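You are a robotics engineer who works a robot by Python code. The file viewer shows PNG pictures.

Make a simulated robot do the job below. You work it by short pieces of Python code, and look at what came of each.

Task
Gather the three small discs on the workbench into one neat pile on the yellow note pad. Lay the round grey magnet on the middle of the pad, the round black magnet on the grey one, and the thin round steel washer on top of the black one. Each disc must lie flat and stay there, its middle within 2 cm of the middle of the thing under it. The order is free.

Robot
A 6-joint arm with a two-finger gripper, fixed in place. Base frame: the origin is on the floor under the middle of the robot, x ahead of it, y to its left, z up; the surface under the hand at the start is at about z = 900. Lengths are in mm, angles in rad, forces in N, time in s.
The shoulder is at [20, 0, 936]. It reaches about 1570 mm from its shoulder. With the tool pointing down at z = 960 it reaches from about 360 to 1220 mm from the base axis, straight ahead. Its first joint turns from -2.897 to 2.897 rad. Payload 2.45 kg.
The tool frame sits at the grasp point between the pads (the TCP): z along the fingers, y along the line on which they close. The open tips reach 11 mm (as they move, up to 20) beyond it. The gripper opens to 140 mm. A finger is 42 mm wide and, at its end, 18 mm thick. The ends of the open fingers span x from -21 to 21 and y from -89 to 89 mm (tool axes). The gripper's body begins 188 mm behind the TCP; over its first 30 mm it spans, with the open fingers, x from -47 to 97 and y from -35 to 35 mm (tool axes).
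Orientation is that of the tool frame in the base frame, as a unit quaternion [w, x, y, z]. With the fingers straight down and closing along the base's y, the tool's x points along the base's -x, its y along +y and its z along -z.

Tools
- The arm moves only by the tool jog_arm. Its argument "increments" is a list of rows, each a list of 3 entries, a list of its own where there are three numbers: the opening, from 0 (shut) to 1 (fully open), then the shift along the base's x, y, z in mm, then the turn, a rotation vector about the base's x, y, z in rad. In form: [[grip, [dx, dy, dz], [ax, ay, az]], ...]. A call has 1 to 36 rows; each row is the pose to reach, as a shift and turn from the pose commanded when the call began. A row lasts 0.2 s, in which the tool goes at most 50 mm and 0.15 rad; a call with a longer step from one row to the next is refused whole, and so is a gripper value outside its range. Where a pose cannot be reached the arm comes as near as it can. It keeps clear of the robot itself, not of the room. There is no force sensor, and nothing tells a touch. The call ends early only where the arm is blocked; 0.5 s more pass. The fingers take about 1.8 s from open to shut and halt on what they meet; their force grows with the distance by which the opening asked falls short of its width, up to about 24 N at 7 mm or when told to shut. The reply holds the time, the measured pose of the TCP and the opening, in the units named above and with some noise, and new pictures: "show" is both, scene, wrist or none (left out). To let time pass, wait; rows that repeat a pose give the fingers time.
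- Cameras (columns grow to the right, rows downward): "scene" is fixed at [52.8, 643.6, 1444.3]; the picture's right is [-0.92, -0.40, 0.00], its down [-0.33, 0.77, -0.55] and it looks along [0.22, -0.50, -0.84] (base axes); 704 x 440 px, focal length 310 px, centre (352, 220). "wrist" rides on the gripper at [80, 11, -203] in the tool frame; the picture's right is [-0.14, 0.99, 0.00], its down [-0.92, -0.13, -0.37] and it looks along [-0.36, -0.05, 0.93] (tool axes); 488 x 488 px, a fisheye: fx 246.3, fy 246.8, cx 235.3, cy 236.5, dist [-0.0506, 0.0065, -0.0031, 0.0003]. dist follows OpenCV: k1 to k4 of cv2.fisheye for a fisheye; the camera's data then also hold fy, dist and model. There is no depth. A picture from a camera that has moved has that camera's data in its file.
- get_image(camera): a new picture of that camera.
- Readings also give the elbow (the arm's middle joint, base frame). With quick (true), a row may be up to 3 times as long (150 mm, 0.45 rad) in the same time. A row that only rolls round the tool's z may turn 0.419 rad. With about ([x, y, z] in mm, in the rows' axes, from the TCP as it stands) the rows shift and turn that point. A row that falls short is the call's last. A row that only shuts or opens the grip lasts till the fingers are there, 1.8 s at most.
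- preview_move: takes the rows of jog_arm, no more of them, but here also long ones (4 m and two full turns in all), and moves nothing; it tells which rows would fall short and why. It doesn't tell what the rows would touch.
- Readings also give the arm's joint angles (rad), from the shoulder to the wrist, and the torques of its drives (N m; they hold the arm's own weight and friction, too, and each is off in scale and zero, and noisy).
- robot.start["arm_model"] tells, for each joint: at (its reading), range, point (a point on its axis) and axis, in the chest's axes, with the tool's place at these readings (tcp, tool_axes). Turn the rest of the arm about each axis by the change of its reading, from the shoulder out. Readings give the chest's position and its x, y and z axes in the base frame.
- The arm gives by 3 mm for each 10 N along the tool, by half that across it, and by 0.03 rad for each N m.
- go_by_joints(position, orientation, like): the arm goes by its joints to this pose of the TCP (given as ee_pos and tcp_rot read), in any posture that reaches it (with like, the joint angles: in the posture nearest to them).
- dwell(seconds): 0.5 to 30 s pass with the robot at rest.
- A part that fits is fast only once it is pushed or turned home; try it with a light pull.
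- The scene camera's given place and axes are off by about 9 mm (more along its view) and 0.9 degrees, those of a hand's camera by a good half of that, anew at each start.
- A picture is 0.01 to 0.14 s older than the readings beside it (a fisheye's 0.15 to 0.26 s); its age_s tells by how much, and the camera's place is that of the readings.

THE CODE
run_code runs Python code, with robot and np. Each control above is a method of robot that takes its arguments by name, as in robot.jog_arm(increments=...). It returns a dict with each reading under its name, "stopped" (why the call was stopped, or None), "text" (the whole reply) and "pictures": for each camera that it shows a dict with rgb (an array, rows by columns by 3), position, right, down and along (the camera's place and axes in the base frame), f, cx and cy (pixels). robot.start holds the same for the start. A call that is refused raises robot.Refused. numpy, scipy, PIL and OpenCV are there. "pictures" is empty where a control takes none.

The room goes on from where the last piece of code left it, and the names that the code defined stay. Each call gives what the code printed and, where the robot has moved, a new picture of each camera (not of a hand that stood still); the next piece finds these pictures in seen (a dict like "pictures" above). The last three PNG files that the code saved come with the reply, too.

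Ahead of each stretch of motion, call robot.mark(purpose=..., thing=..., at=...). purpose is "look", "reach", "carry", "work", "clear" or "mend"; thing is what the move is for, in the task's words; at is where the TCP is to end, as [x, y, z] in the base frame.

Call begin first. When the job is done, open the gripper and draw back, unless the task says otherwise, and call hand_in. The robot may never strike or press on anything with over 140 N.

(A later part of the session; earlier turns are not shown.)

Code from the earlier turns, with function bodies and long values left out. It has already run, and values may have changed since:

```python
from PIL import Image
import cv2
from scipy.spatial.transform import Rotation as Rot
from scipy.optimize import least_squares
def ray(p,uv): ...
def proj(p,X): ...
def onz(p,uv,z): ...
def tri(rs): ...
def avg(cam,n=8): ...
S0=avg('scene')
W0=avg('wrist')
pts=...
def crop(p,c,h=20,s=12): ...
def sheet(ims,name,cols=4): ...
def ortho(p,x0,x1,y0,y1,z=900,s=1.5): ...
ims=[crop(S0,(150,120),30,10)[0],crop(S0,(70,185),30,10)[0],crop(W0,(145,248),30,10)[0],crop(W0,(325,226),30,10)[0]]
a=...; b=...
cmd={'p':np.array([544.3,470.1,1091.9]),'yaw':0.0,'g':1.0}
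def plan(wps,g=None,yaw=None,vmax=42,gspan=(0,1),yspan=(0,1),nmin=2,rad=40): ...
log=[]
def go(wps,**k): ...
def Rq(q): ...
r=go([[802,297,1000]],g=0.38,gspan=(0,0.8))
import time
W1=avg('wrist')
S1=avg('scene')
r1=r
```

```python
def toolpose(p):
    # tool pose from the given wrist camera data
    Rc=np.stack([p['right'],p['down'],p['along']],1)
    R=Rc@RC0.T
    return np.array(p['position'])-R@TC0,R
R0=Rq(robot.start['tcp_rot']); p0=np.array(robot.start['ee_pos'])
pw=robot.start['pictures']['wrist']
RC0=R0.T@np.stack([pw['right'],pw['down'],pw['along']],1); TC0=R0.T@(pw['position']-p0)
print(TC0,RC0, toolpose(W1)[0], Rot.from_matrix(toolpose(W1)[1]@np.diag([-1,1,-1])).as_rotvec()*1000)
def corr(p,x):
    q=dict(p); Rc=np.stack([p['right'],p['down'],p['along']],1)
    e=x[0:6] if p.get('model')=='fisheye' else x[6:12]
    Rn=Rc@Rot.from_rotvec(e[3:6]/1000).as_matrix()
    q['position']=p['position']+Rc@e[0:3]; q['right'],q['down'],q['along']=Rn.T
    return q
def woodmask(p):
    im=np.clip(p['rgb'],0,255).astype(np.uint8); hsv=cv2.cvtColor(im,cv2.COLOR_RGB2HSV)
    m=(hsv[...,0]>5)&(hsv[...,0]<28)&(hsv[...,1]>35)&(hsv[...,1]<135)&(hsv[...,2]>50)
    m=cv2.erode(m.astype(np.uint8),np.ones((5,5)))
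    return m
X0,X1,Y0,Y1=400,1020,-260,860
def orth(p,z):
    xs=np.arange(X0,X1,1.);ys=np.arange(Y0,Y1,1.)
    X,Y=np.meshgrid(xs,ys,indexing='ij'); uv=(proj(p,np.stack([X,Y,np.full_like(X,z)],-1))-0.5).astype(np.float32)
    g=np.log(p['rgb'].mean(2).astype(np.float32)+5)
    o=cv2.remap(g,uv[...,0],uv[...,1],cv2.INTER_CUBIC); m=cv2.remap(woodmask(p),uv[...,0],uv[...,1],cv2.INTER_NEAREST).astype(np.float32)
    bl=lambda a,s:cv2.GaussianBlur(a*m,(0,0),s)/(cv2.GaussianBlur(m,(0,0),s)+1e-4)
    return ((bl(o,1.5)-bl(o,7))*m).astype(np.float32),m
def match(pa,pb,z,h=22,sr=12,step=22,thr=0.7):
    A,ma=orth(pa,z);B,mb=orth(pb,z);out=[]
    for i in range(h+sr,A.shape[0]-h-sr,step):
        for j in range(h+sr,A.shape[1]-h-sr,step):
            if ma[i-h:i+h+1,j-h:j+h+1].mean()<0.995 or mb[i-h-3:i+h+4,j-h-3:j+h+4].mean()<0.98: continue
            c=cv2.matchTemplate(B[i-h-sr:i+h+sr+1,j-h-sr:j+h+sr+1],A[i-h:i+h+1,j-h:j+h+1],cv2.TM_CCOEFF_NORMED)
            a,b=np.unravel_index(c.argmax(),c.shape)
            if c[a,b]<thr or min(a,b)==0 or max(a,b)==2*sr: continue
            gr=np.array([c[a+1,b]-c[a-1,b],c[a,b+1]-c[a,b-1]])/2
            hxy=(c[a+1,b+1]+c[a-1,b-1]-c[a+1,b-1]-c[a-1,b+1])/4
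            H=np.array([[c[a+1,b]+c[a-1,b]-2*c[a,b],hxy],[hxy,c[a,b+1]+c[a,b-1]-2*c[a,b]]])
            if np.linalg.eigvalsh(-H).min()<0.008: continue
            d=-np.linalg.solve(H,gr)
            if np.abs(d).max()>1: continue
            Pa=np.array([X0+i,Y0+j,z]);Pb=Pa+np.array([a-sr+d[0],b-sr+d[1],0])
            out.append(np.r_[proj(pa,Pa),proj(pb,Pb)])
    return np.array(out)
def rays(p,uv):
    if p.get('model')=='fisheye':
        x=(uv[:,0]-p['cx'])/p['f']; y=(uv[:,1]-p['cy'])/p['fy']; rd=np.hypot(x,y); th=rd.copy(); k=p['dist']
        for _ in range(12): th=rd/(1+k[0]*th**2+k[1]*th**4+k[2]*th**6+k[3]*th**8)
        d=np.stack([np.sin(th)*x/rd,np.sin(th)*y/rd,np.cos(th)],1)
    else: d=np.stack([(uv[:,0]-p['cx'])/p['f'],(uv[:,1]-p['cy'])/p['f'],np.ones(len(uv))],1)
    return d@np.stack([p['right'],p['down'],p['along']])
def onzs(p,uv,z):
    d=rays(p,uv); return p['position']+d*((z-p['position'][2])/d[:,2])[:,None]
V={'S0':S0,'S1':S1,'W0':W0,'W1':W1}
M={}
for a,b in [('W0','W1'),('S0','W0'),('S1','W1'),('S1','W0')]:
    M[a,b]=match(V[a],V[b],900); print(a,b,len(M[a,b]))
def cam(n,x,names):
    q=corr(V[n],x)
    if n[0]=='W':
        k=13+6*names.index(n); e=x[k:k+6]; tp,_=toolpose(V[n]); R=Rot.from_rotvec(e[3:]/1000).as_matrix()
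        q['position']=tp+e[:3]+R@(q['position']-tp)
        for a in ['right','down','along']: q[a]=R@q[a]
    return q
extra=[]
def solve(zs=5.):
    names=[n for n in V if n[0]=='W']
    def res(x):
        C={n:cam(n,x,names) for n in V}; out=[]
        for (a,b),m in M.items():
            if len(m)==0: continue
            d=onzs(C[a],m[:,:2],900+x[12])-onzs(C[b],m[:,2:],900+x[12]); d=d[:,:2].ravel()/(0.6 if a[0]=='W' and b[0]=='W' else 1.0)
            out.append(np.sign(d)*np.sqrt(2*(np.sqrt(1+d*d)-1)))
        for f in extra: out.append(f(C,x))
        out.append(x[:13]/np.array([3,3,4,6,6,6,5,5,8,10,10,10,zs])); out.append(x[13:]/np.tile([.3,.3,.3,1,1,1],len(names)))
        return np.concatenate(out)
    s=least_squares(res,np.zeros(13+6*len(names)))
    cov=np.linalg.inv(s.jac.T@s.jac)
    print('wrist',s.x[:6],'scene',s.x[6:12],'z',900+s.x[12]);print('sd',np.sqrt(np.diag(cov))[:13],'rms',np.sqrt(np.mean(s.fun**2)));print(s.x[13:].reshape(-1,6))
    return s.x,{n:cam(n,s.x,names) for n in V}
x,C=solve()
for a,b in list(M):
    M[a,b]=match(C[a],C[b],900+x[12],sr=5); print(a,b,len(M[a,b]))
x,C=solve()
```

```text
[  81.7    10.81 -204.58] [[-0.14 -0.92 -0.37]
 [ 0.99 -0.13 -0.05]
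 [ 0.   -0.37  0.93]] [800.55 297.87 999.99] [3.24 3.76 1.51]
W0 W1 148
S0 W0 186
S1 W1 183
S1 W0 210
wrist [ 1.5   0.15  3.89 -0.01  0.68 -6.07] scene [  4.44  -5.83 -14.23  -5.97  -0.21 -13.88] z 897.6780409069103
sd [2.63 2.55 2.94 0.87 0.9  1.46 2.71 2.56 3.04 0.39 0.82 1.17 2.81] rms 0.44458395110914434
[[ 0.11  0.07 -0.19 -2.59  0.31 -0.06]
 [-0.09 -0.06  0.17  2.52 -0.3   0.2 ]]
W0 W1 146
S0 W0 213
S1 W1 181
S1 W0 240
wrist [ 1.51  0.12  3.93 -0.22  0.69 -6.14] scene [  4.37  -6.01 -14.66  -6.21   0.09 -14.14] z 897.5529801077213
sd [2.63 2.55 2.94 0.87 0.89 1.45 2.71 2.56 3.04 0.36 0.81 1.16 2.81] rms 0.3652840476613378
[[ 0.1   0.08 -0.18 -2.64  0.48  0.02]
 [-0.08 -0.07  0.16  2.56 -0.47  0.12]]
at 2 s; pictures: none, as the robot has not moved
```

```python
am=robot.start['arm_model']
def fk(q):
    p=np.array(am['tcp'],float);R=np.array(am['tool_axes']).T
    for i in reversed(range(7)):
        ax=np.array(am['axis'][i]); 
        if np.linalg.norm(ax)<.5: continue
        Q=Rot.from_rotvec(ax/np.linalg.norm(ax)*(q[i]-am['at'][i])).as_matrix(); c=np.array(am['point'][i])
        p=c+Q@(p-c);R=Q@R
    return p+np.array(robot.start['chest position']),R
for r in [robot.start,r1]:
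    p,R=fk(r['joint angles']); print(p,Rot.from_matrix(R@np.diag([-1,1,-1])).as_rotvec()*1000,r['ee_pos'],r['tcp_rot'],r['joint angles'])
for i in range(4):
    p=robot.get_image(camera='wrist')['pictures']['wrist']; print(p['position'],p['along']*1000,p['right']*1000)
print(seen['wrist']['position'],seen['wrist']['along']*1000)
ims=[]
for n,X in [('W1',[804,297,903]),('W1',[638,577,903]),('W1',[599,528,903]),('W1',[674,-5,905])]:
    i,o=crop(V[n],proj(C[n],X),25 if X[1]>0 else 36,14 if X[1]>0 else 10);ims.append(i);print(o)
sheet(ims,'c.png',2)
ims=[crop(S1,(132,95),25,14)[0],crop(S1,(104,112),25,14)[0],crop(W1,(190,238),35,10)[0],crop(W1,(277,228),35,10)[0]]
sheet(ims,'d.png',2)
```

```text
[ 543.71  468.56 1091.82] [-0.19  0.3  -0.09] [544.3, 470.1, 1091.9] [0.0, 0.0, 1.0, 0.001] [-0.73, 0.202, 0.0, 1.826, 0.0, 1.114, 0.73]
[799.11 296.64 998.58] [0.18 4.73 1.9 ] [800.0, 295.2, 1000.7] [-0.002, -0.001, 1.0, 0.002] [-0.363, 0.428, 0.0, 1.667, 0.002, 1.051, 0.36]
[ 719.6  307.9 1204.9] [ 362.   -48.6 -930.9] [135.8 990.8   1.1]
[ 719.6  307.9 1204.9] [ 362.   -48.6 -930.9] [135.8 990.8   1.1]
[ 719.6  307.9 1204.9] [ 362.   -48.6 -930.9] [135.8 990.8   1.1]
[ 719.6  307.9 1204.9] [ 362.   -48.6 -930.9] [135.8 990.8   1.1]
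[ 719.6  307.9 1204.9] [ 362.   -48.6 -930.9]
(209, 187)
(382, 64)
(353, 35)
(1, 129)
at 2 s; pictures: c.png, d.png
```

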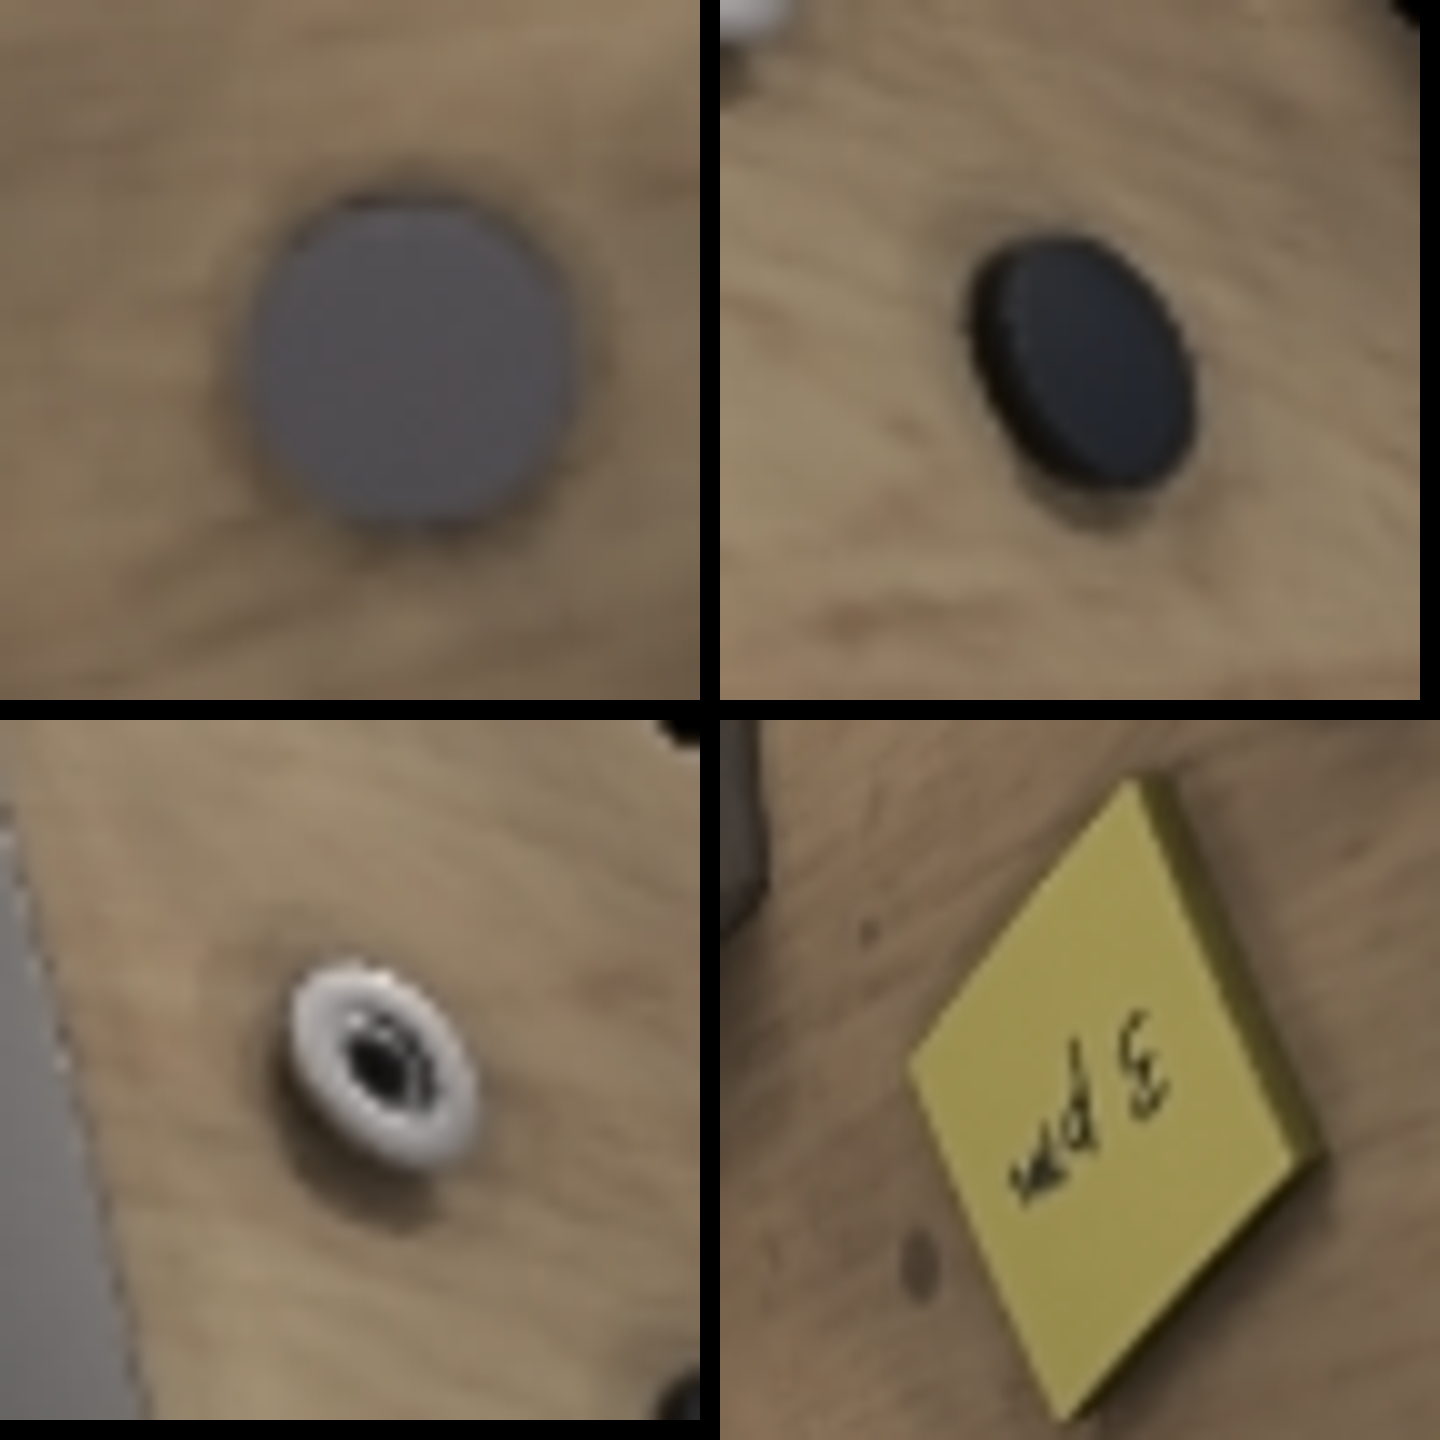

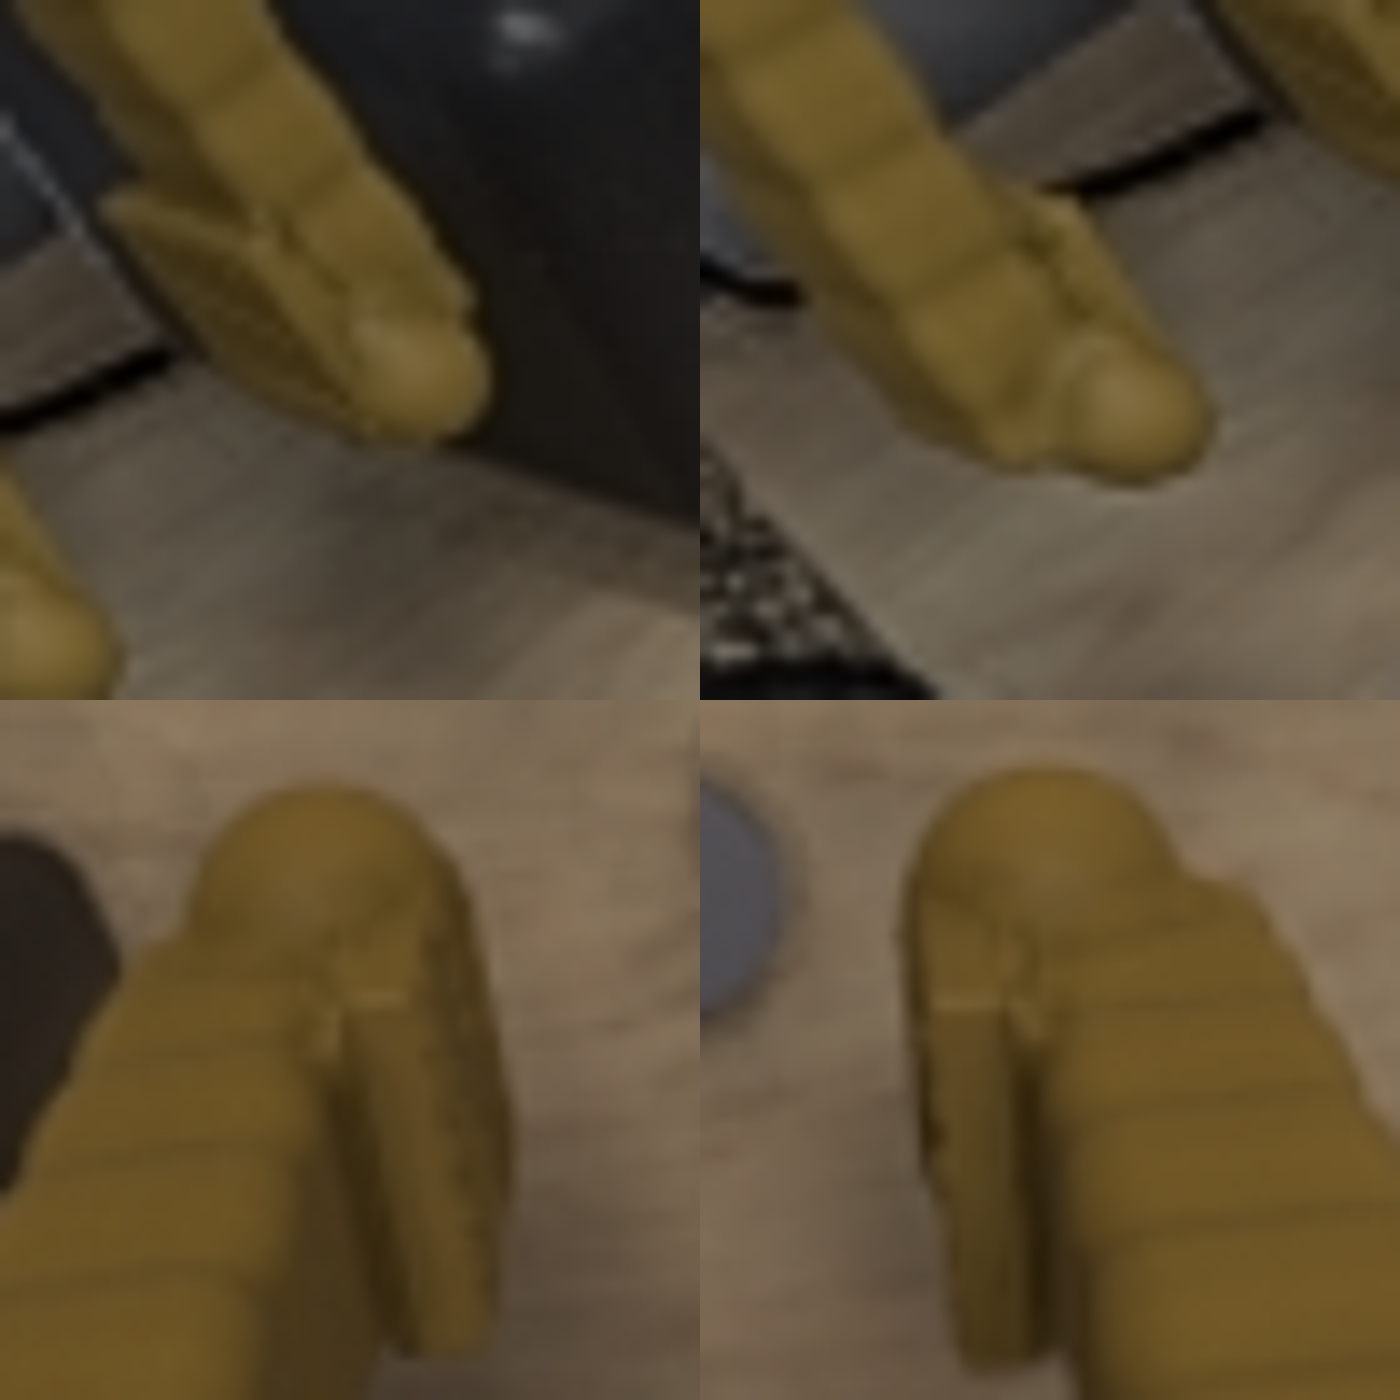

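```python
TC0=np.array([80.3,11.1,-203.3])
Rs=Rot.from_matrix(R0@np.diag([-1,1,-1])).as_rotvec(); print(Rs)
R0=np.diag([-1.,1,-1]); RC0=R0.T@np.stack([pw['right'],pw['down'],pw['along']],1)
x,C=solve()
for n in ['W0','W1']: print(toolpose(V[n])[0])
def big(p,c,h=22,s=18,gain=2.0):
    im=p['rgb'].astype(np.float32); x0=int(round(c[0]))-h;y0=int(round(c[1]))-h
    a=im[y0:y0+2*h,x0:x0+2*h]; a=cv2.resize(a,None,fx=s,fy=s,interpolation=cv2.INTER_LANCZOS4)
    return Image.fromarray(np.clip(a*gain,0,255).astype(np.uint8)),(x0,y0)
from PIL import ImageDraw
def box_overlay(n,wn,sgn,gap,zt,c,h=28,s=14):
    im,o=big(V[n],c,h,s,1.7); tp,R=toolpose(V[wn]); d=ImageDraw.Draw(im)
    for yy in [gap/2,gap/2+18]:
        P=np.array([[21,sgn*yy,zt-30],[21,sgn*yy,zt],[-21,sgn*yy,zt],[-21,sgn*yy,zt-30],[21,sgn*yy,zt-30]])
        uv=(proj(C[n],tp+P@R.T)-o)*s
        d.line([tuple(u) for u in uv],fill=(255,0,0) if yy==gap/2 else (0,0,255),width=1)
    print(n,o)
    return im
sheet([box_overlay('S0','W0',-1,140,11,(150,120)),box_overlay('S0','W0',1,140,11,(72,186)),box_overlay('W0','W0',-1,140,11,(150,250)),box_overlay('W0','W0',1,140,11,(322,228))],'c.png',2)
sheet([box_overlay('S1','W1',-1,53.3,20,(130,94)),box_overlay('S1','W1',1,53.3,20,(104,110)),box_overlay('W1','W1',-1,53.3,20,(192,238)),box_overlay('W1','W1',1,53.3,20,(275,228))],'d.png',2)
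```

```text
[0. 0. 0.]
wrist [ 1.51  0.12  3.93 -0.22  0.69 -6.16] scene [  4.38  -6.02 -14.65  -6.21   0.08 -14.15] z 897.5554597896833
sd [2.63 2.55 2.94 0.87 0.89 1.45 2.71 2.56 3.04 0.36 0.81 1.17 2.81] rms 0.36527928602385423
[[ 0.1   0.08 -0.18 -2.64  0.48  0.02]
 [-0.08 -0.07  0.16  2.56 -0.47  0.12]]
[ 542.9   469.39 1093.2 ]
[ 799.16  297.17 1001.29]
S0 (122, 92)
S0 (44, 158)
W0 (122, 222)
W0 (294, 200)
S1 (102, 66)
S1 (76, 82)
W1 (164, 210)
W1 (247, 200)
at 2 s; pictures: c.png, d.png
```

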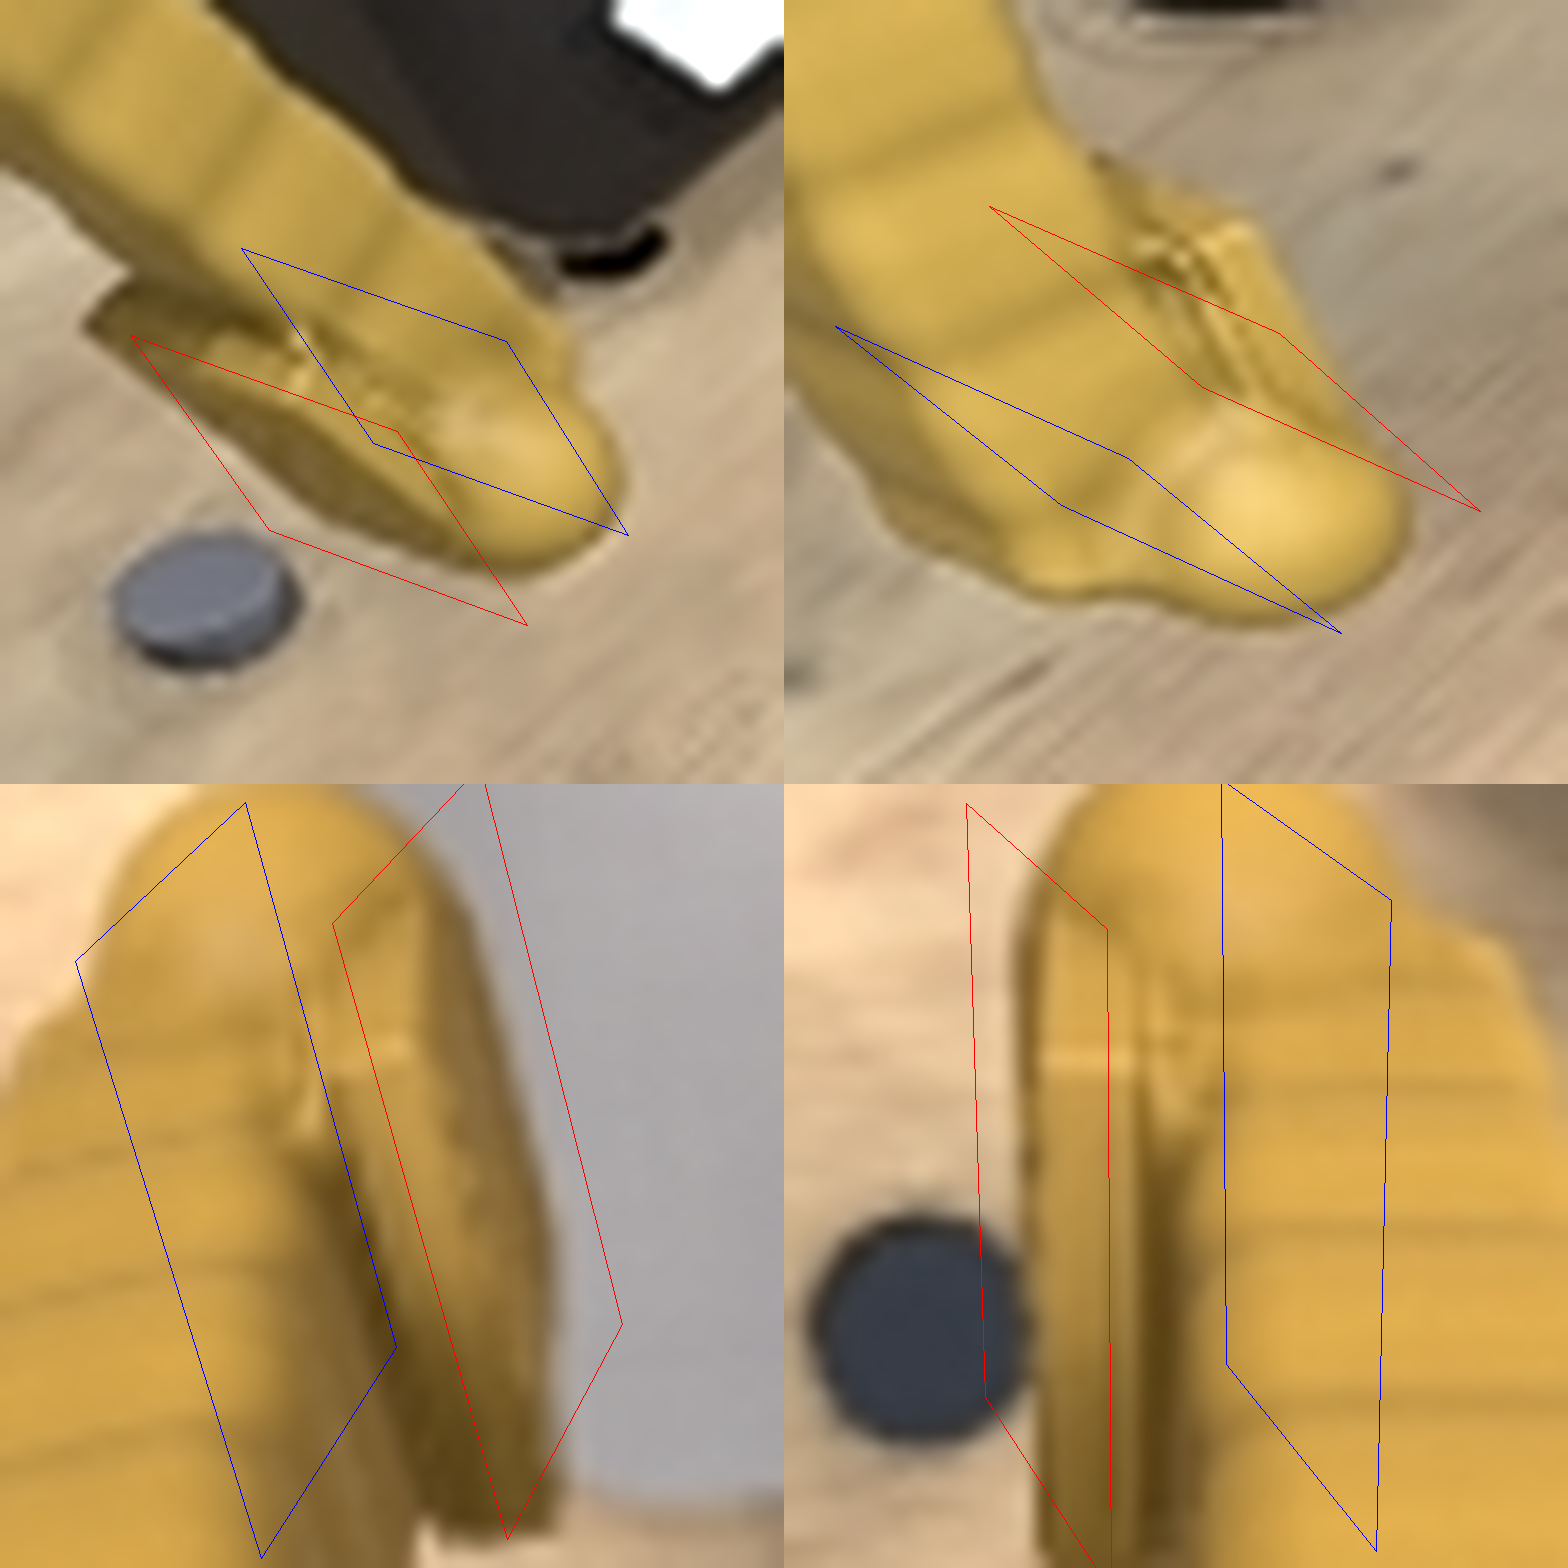

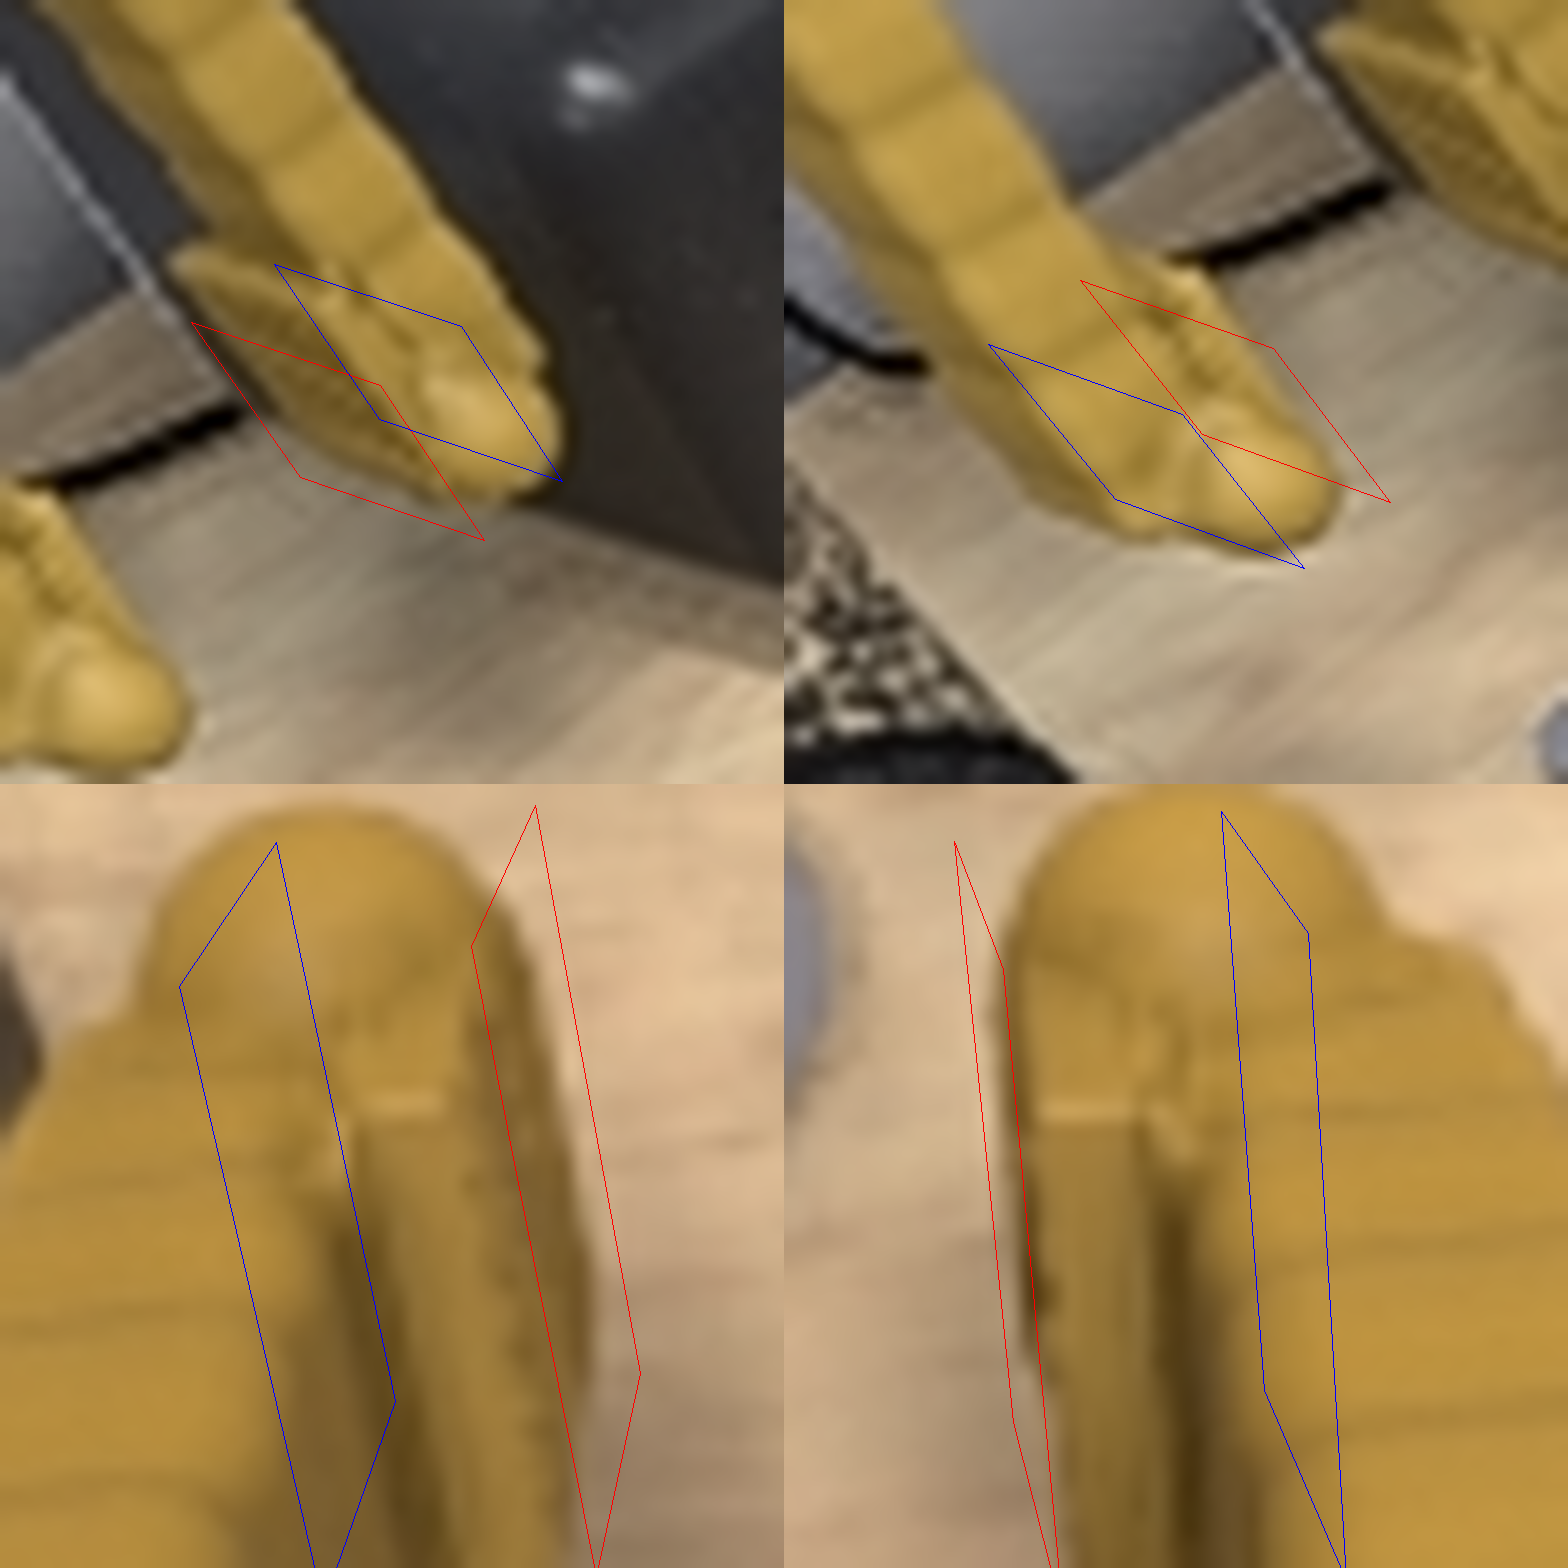

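```python
def intool(wn,X):
    tp,R=toolpose(V[wn]); return R.T@(X-tp)
for nm,s,w,a,b in [('L far',"S0","W0",(127.9,115.0),(161.6,275.3)),('L near',"S0","W0",(142.4,120.2),(151.3,241.4)),('R near',"S0","W0",(77.6,173.9),(312.3,219.6)),('L far',"S1","W1",(114.3,84.7),(204,268)),('R near',"S1","W1",(105.7,101.4),(264.9,223.3))]:
    X,e=tri([ray(C[s],a),ray(C[w],b)]); print(nm,w,intool(w,X),np.round(e,2))
from scipy.ndimage import map_coordinates
def edgepts(p,c,r,a0,a1,n=25,dr=3.5):
    im=p['rgb']; f=(im[...,0]+im[...,1])/2-1.6*im[...,2]
    out=[]
    for a in np.radians(np.linspace(a0,a1,n)):
        t=np.arange(r-dr,r+dr,0.1); u=c[0]+t*np.cos(a); v=c[1]+t*np.sin(a)
        pr=map_coordinates(f,[v-.5,u-.5],order=3); g=-np.gradient(pr); i=g.argmax(); 
        w=np.clip(g-0.5*g[i],0,None); tt=(w*t).sum()/w.sum()
        out.append([c[0]+tt*np.cos(a),c[1]+tt*np.sin(a)])
    return np.array(out)
balls={('W0','L'):[('S0',(159,125.3),7.5,-30,110),('W0',(141.5,233.5),12,190,320)],
('W0','R'):[('S0',(79.5,193.5),9,-30,100),('W0',(325,210),12.5,205,335)],
('W1','L'):[('S1',(136,96),6,-20,110),('W1',(187.5,224),12.5,190,320)],
('W1','R'):[('S1',(109,115.5),6.5,-30,100),('W1',(276.5,212.5),13,205,335)]}
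B={}
for (w,sd),L in balls.items():
    E=[(n,edgepts(V[n],c,r,a0,a1)) for n,c,r,a0,a1 in L]; B[w,sd]=E
    X0_,_=tri([ray(C[n],c) for n,c,*_ in L])
    def res(q):
        o=[]
        for n,e in E:
            d=rays(C[n],e); d/=np.linalg.norm(d,axis=1)[:,None]
            o.append(np.linalg.norm(np.cross(q[:3]-C[n]['position'],d),axis=1)-q[3])
        return np.concatenate(o)
    s=least_squares(res,np.r_[X0_,10]); print(w,sd,intool(w,s.x[:3]),s.x[3],np.std(s.fun))
```

```text
L far W0 [-16.37 -63.61 -26.67] [0.42 0.42]
L near W0 [ 15.   -63.92 -26.66] [0.15 0.15]
R near W0 [ 16.82  63.05 -26.9 ] [0.34 0.34]
L far W1 [-15.23 -26.86 -22.55] [0.39 0.39]
R near W1 [ 16.74  26.61 -22.87] [0.02 0.02]
W0 L [ 11.94 -83.15  -0.66] 13.329407383989592 0.22308107748782313
W0 R [13.57 83.03 -0.73] 12.664427800112845 0.2355985152771105
W1 L [ 12.37 -40.05   7.51] 13.428667614554522 0.5803333718623057
W1 R [13.53 40.28  7.23] 12.824715077516357 0.17688847657538864
at 2 s; pictures: none, as the robot has not moved
```

```python
ZT=900+x[12]
def cylsil(p,q,z0):
    a=np.linspace(0,2*np.pi,90,endpoint=False)
    P=np.concatenate([np.stack([q[0]+q[2]*np.cos(a),q[1]+q[2]*np.sin(a),np.full_like(a,z)],1) for z in (z0,z0+q[3])])
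    return proj(p,P)
def overlay(n,qs,h=18,s=14,gain=1.6,cen=None):
    p=C[n]; c=proj(p,[qs[0][0][0],qs[0][0][1],qs[0][1]+3]) if cen is None else cen
    im,o=big(V[n],c,h,s,gain); d=ImageDraw.Draw(im)
    for q,z0 in qs:
        uv=(cylsil(p,q,z0)-o)*s
        for u in uv[:90:2]: d.point(tuple(u),fill=(255,255,0)); d.ellipse([u[0]-1,u[1]-1,u[0]+1,u[1]+1],fill=(0,255,255))
        for u in uv[90::2]: d.ellipse([u[0]-1,u[1]-1,u[0]+1,u[1]+1],fill=(255,0,0))
    return im
def fitcyl(q0,views,z0,feat):
    q=np.array(q0,float)
    for it in range(3):
        E=[]
        for n in views:
            uv=cylsil(C[n],q,z0); c=uv.mean(0); f=feat(V[n]['rgb'])
            hull=cv2.convexHull(uv.astype(np.float32))[:,0]
            pts=[]
            for a in np.linspace(0,2*np.pi,40,endpoint=False):
                nv=np.array([np.cos(a),np.sin(a)]); b=uv[(uv@nv).argmax()]
                t=np.arange(-2.5,2.5,0.1); pr=map_coordinates(f,[b[1]+t*nv[1]-.5,b[0]+t*nv[0]-.5],order=3); g=np.gradient(pr); i=g.argmax()
                w=np.clip(g-0.6*g[i],0,None); 
                if w.sum()>0: pts.append(np.r_[nv,b@nv+(w*t).sum()/w.sum()])
            E.append((n,np.array(pts)))
        s=least_squares(lambda q:np.concatenate([(cylsil(C[n],q,z0)@e[:,:2].T).max(0)-e[:,2] for n,e in E]),q,loss='soft_l1',f_scale=0.2); q=s.x
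    return q,np.std(s.fun)
fe=lambda im:im[...,0]-im[...,2]
Q={}
for k,q0 in {'grey':[805,297,15,7],'black':[640,578,15,6],'washer':[600,529,12,4]}.items():
    Q[k],e=fitcyl(q0,['W0','W1','S0','S1'],ZT,fe); print(k,Q[k],e, fitcyl(q0,['W0','W1','S0','S1'],ZT,lambda im:im[...,0])[0])
sheet([overlay(n,[(Q[k],ZT)]) for k in Q for n in ['W0','W1','S1']],'c.png',3)
padW1=np.array([(1132-720,775-720),(1293-720,1160-720),(1060-720,1425-720),(908-720,1070-720)])/10+(1,129)
padW0=np.array([(1378-1200,424-400),(1556-1200,686-400),(1423-1200,774-400),(1257-1200,536-400)])/10+(33,262)
for a,b in zip(padW0,padW1): print(tri([ray(C['W0'],a),ray(C['W1'],b)]))
X,e=tri([ray(C['S0'],(144.1,128.6)),ray(C['W0'],(161.5,254.6))]); print(intool('W0',X),e)
```

```text
grey [806.6  301.86  14.65   8.33] 0.2390397657538796 [807.54 301.43  15.88   6.87]
black [638.92 580.26  13.91   8.95] 0.22064039781780237 [638.96 580.28  14.61   8.33]
washer [600.12 531.1   10.58  11.09] 0.8331561731685895 [602.19 528.05  10.72   1.91]
(array([629.95,  20.73, 906.22]), [np.float64(0.15861042506990483), np.float64(0.1586104250699649)])
(array([701.43,  48.04, 908.05]), [np.float64(0.4470331752594542), np.float64(0.44703317525942715)])
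(array([727.71, -22.5 , 909.12]), [np.float64(0.3559603225653989), np.float64(0.35596032256541527)])
(array([657.28, -51.29, 906.92]), [np.float64(0.19654464569811841), np.float64(0.19654464569817612)])
[-11.59 -71.21   5.69] [np.float64(0.06484399415522273), np.float64(0.06484399415508849)]
at 2 s; pictures: c.png
```

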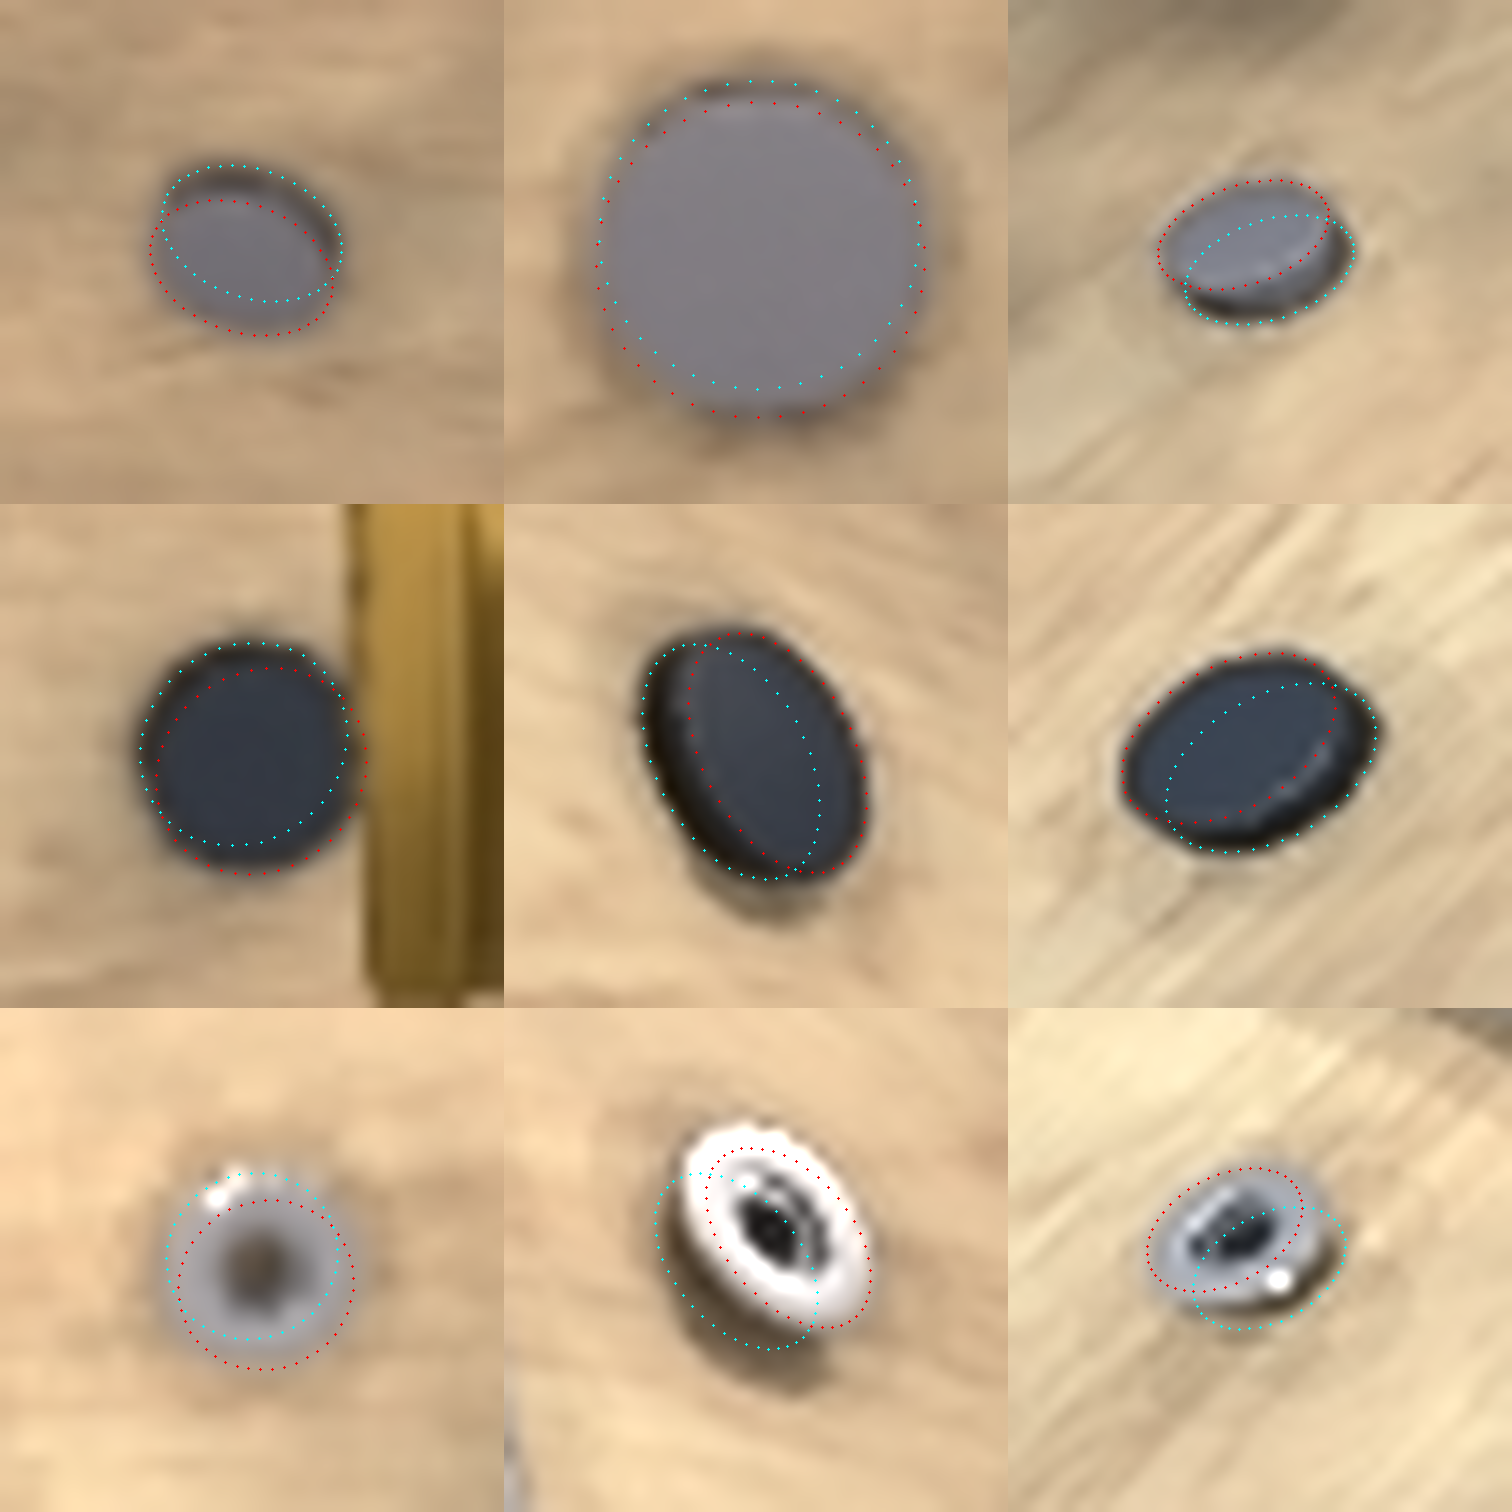

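```python
cmd['p']=np.array([800.6,296.3,1001.3])
robot.mark(purpose='reach',thing='round grey magnet',at=[807,301.3,919])
r=go([[807.3,301.2,919.0]],g=0.32,vmax=24,gspan=(0,0.7))
time.sleep(0.3)
def snap(k):
    V['W%d'%k]=avg('wrist',6);V['S%d'%k]=avg('scene',6)
    tp,R=toolpose(V['W%d'%k]); print('tool',tp,Rot.from_matrix(R@np.diag([-1,1,-1])).as_rotvec()*1000)
def addview(k,refs):
    global x,C
    w='W%d'%k; C[w]=corr(V[w],x); C['S%d'%k]=corr(V['S%d'%k],x)
    for a in refs:
        M[a,w]=match(C[a],C[w],900+x[12],sr=6); print(a,w,len(M[a,w]))
    x,C=solve()
snap(2); addview(2,['W1','W0','S1'])
ZT=900+x[12]
sheet([big(V['W2'],(234,232),60,7,1.5)[0],big(V['S2'],(137,130),30,14,1.7)[0]],'c.png',2)
```

```text
6 rows; cmd [807.3 301.2 919. ] stopped None
t: 3.8
ee_pos: [807.6, 299.7, 919.1]
tcp_rot: [-0.001, -0.001, 1.0, 0.001]
finger_gap: 45.4
joint angles: [-0.365, 0.492, 0.0, 1.719, 0.0, 0.93, 0.363]
joint torques: [-1.13, -57.48, 2.78, -13.75, -0.04, -1.06, 0.0]
elbow: [368.8, 131.8, 1529.2]
joints allow a turn about the tool's z of: [2.618, -3.316]
chest position: [0.4, 0.4, 935.1]
chest axes: [[1.0, 0.0, 0.0], [0.0, 1.0, 0.0], [0.0, 0.0, 1.0]]
tool [806.5  300.56 920.67] [-0.35  1.57  1.62]
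W1 W2 163
W0 W2 94
S1 W2 138
wrist [ 0.58  0.54  3.66  0.71  0.05 -5.88] scene [  5.17  -5.8  -14.37  -6.64   0.8  -13.67] z 896.623392950407
sd [2.63 2.55 2.93 0.75 0.74 1.26 2.69 2.56 3.02 0.33 0.7  1.01 2.8 ] rms 0.4203245361815658
[[-0.6   0.51 -1.21 -2.04  0.4  -0.42]
 [-1.    0.15 -1.15  3.14 -0.52 -0.27]
 [ 1.62 -0.65  2.35 -1.16  0.17  0.83]]
at 4 s; pictures: scene, wrist, c.png
```

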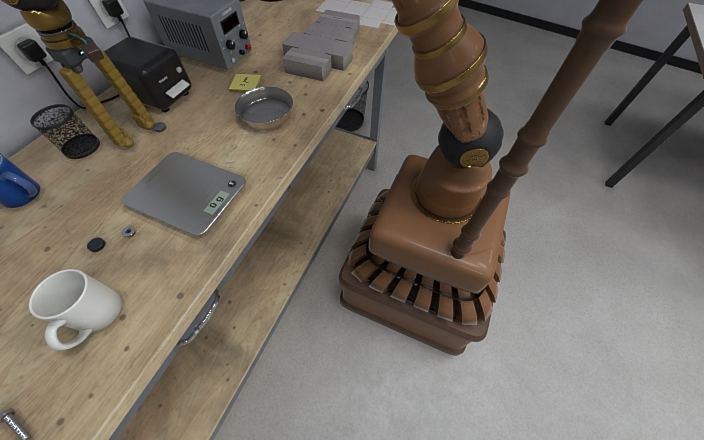

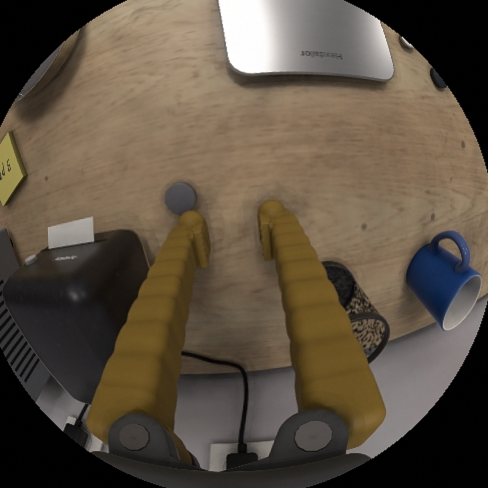

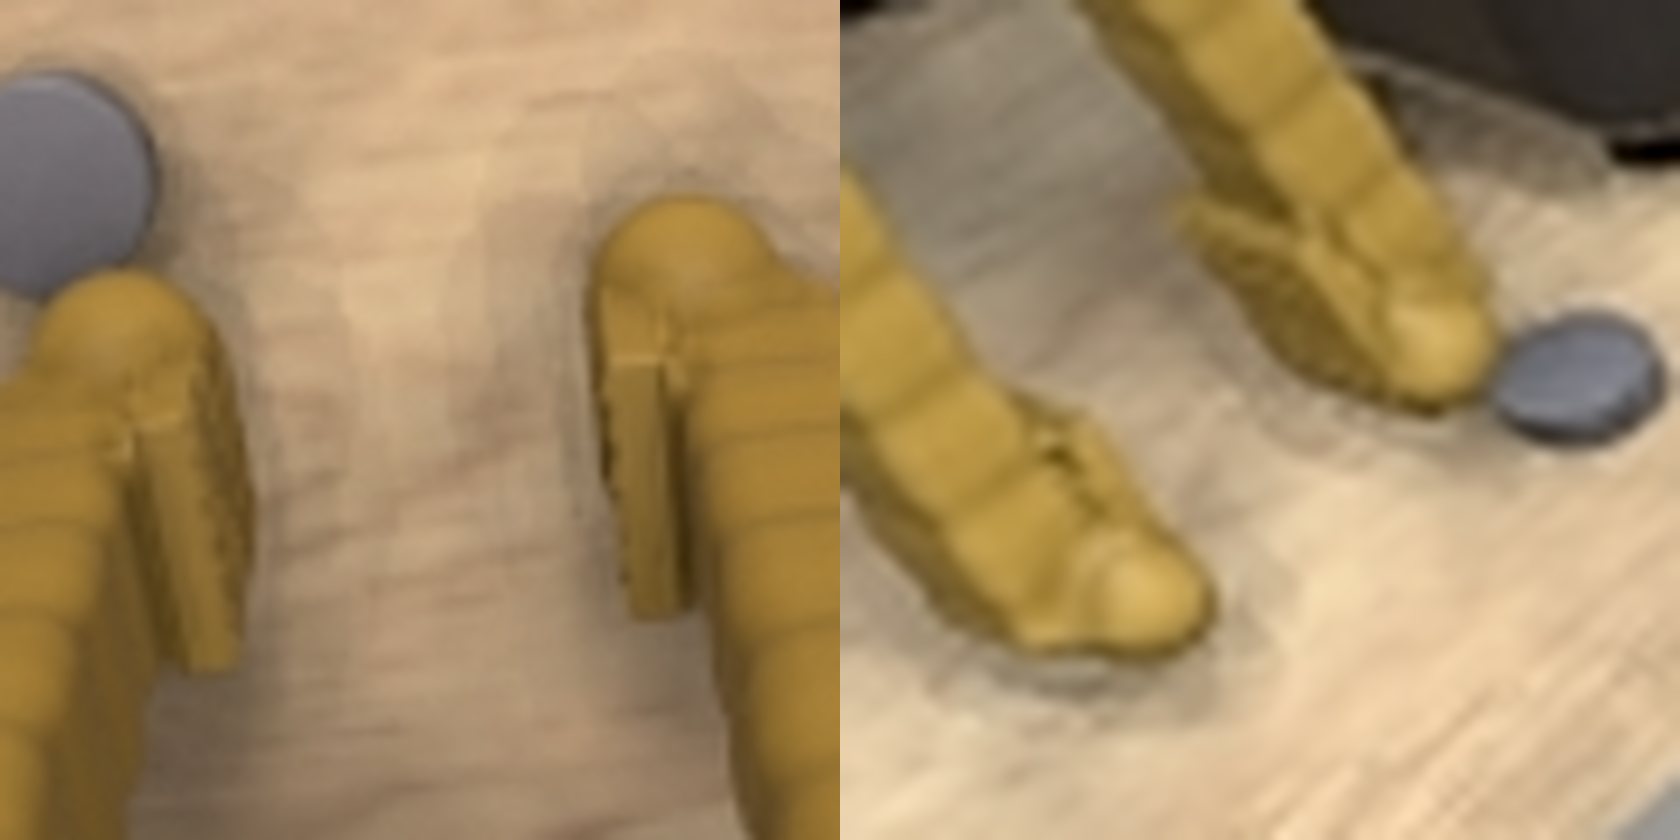

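```python
PS=[0.3,0.3,0.3,1,1,1]
def solve(zs=5.,ps=(1.,1.,1.5,3,3,3)):
    names=[n for n in V if n[0]=='W']
    def res(x):
        C={n:cam(n,x,names) for n in V}; out=[]
        for (a,b),m in M.items():
            if len(m)==0: continue
            d=onzs(C[a],m[:,:2],900+x[12])-onzs(C[b],m[:,2:],900+x[12]); d=d[:,:2].ravel()/(0.6 if a[0]=='W' and b[0]=='W' else 1.0)
            out.append(np.sign(d)*np.sqrt(2*(np.sqrt(1+d*d)-1)))
        for f in extra: out.append(f(C,x))
        out.append(x[:13]/np.array([3,3,4,6,6,6,5,5,8,10,10,10,zs])); out.append(x[13:]/np.tile(ps,len(names)))
        return np.concatenate(out)
    x0=np.zeros(13+6*len(names)); x0[:len(x)]=x[:len(x0)]
    s=least_squares(res,x0)
    print('wrist',s.x[:6],'scene',s.x[6:12],'z',900+s.x[12],'rms',np.sqrt(np.mean(s.fun**2)));print(s.x[13:].reshape(-1,6))
    return s.x,{n:cam(n,s.x,names) for n in V}
x,C=solve()
for a,b in list(M): M[a,b]=match(C[a],C[b],900+x[12],sr=5)
x,C=solve(); ZT=900+x[12]
for n in ['W0','W1','W2']: print(n,'camera above bench',C[n]['position'][2]-ZT, 'given z',V[n]['position'][2])
print(onz(C['W2'],(181,198),ZT+6),onz(C['S2'],(159.5,127),ZT+4))
g0=onz(C['W2'],(181,198),ZT+6)
q,e=fitcyl([g0[0],g0[1],14.7,8],['W2','S2'],ZT,fe);print(q,e)
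q=np.array([g0[0],g0[1],14.7,8])
sheet([overlay('W2',[(q,ZT)],30,14),overlay('S2',[(q,ZT)],20,21)],'c.png',2)
Image.fromarray(V['W2']['rgb'].astype(np.uint8)).resize((1464,1464),Image.BICUBIC).save('w.png')
```

```text
wrist [ 0.86 -0.51  3.28 -0.41 -1.03 -3.22] scene [  1.75  -5.29 -12.15  -6.16   2.19 -11.05] z 898.2939490975867 rms 0.3272889117297638
[[ 0.68  0.4  -2.12 -2.23  0.66 -0.34]
 [-1.65  0.27 -1.22  3.13 -0.47 -0.12]
 [ 1.01 -0.57  2.88 -1.63 -0.3   1.03]]
wrist [ 0.84 -0.5   3.27 -0.56 -0.91 -3.23] scene [  1.76  -5.24 -12.24  -6.11   2.19 -11.08] z 898.2592787433559 rms 0.31506443150076857
[[ 0.65  0.41 -2.12 -2.26  0.76 -0.27]
 [-1.63  0.27 -1.21  3.09 -0.37 -0.12]
 [ 1.02 -0.59  2.87 -1.53 -0.54  0.97]]
W0 camera above bench 392.9242052016348 given z 1296.5
W1 camera above bench 302.20653702878326 given z 1204.8999999999999
W2 camera above bench 225.42716917054918 given z 1124.1000000000001
[769.79 254.8  904.26] [772.52 253.46 902.26]
[770.28 253.91  14.59   8.39] 0.337191996577625
at 4 s; pictures: c.png, w.png
```

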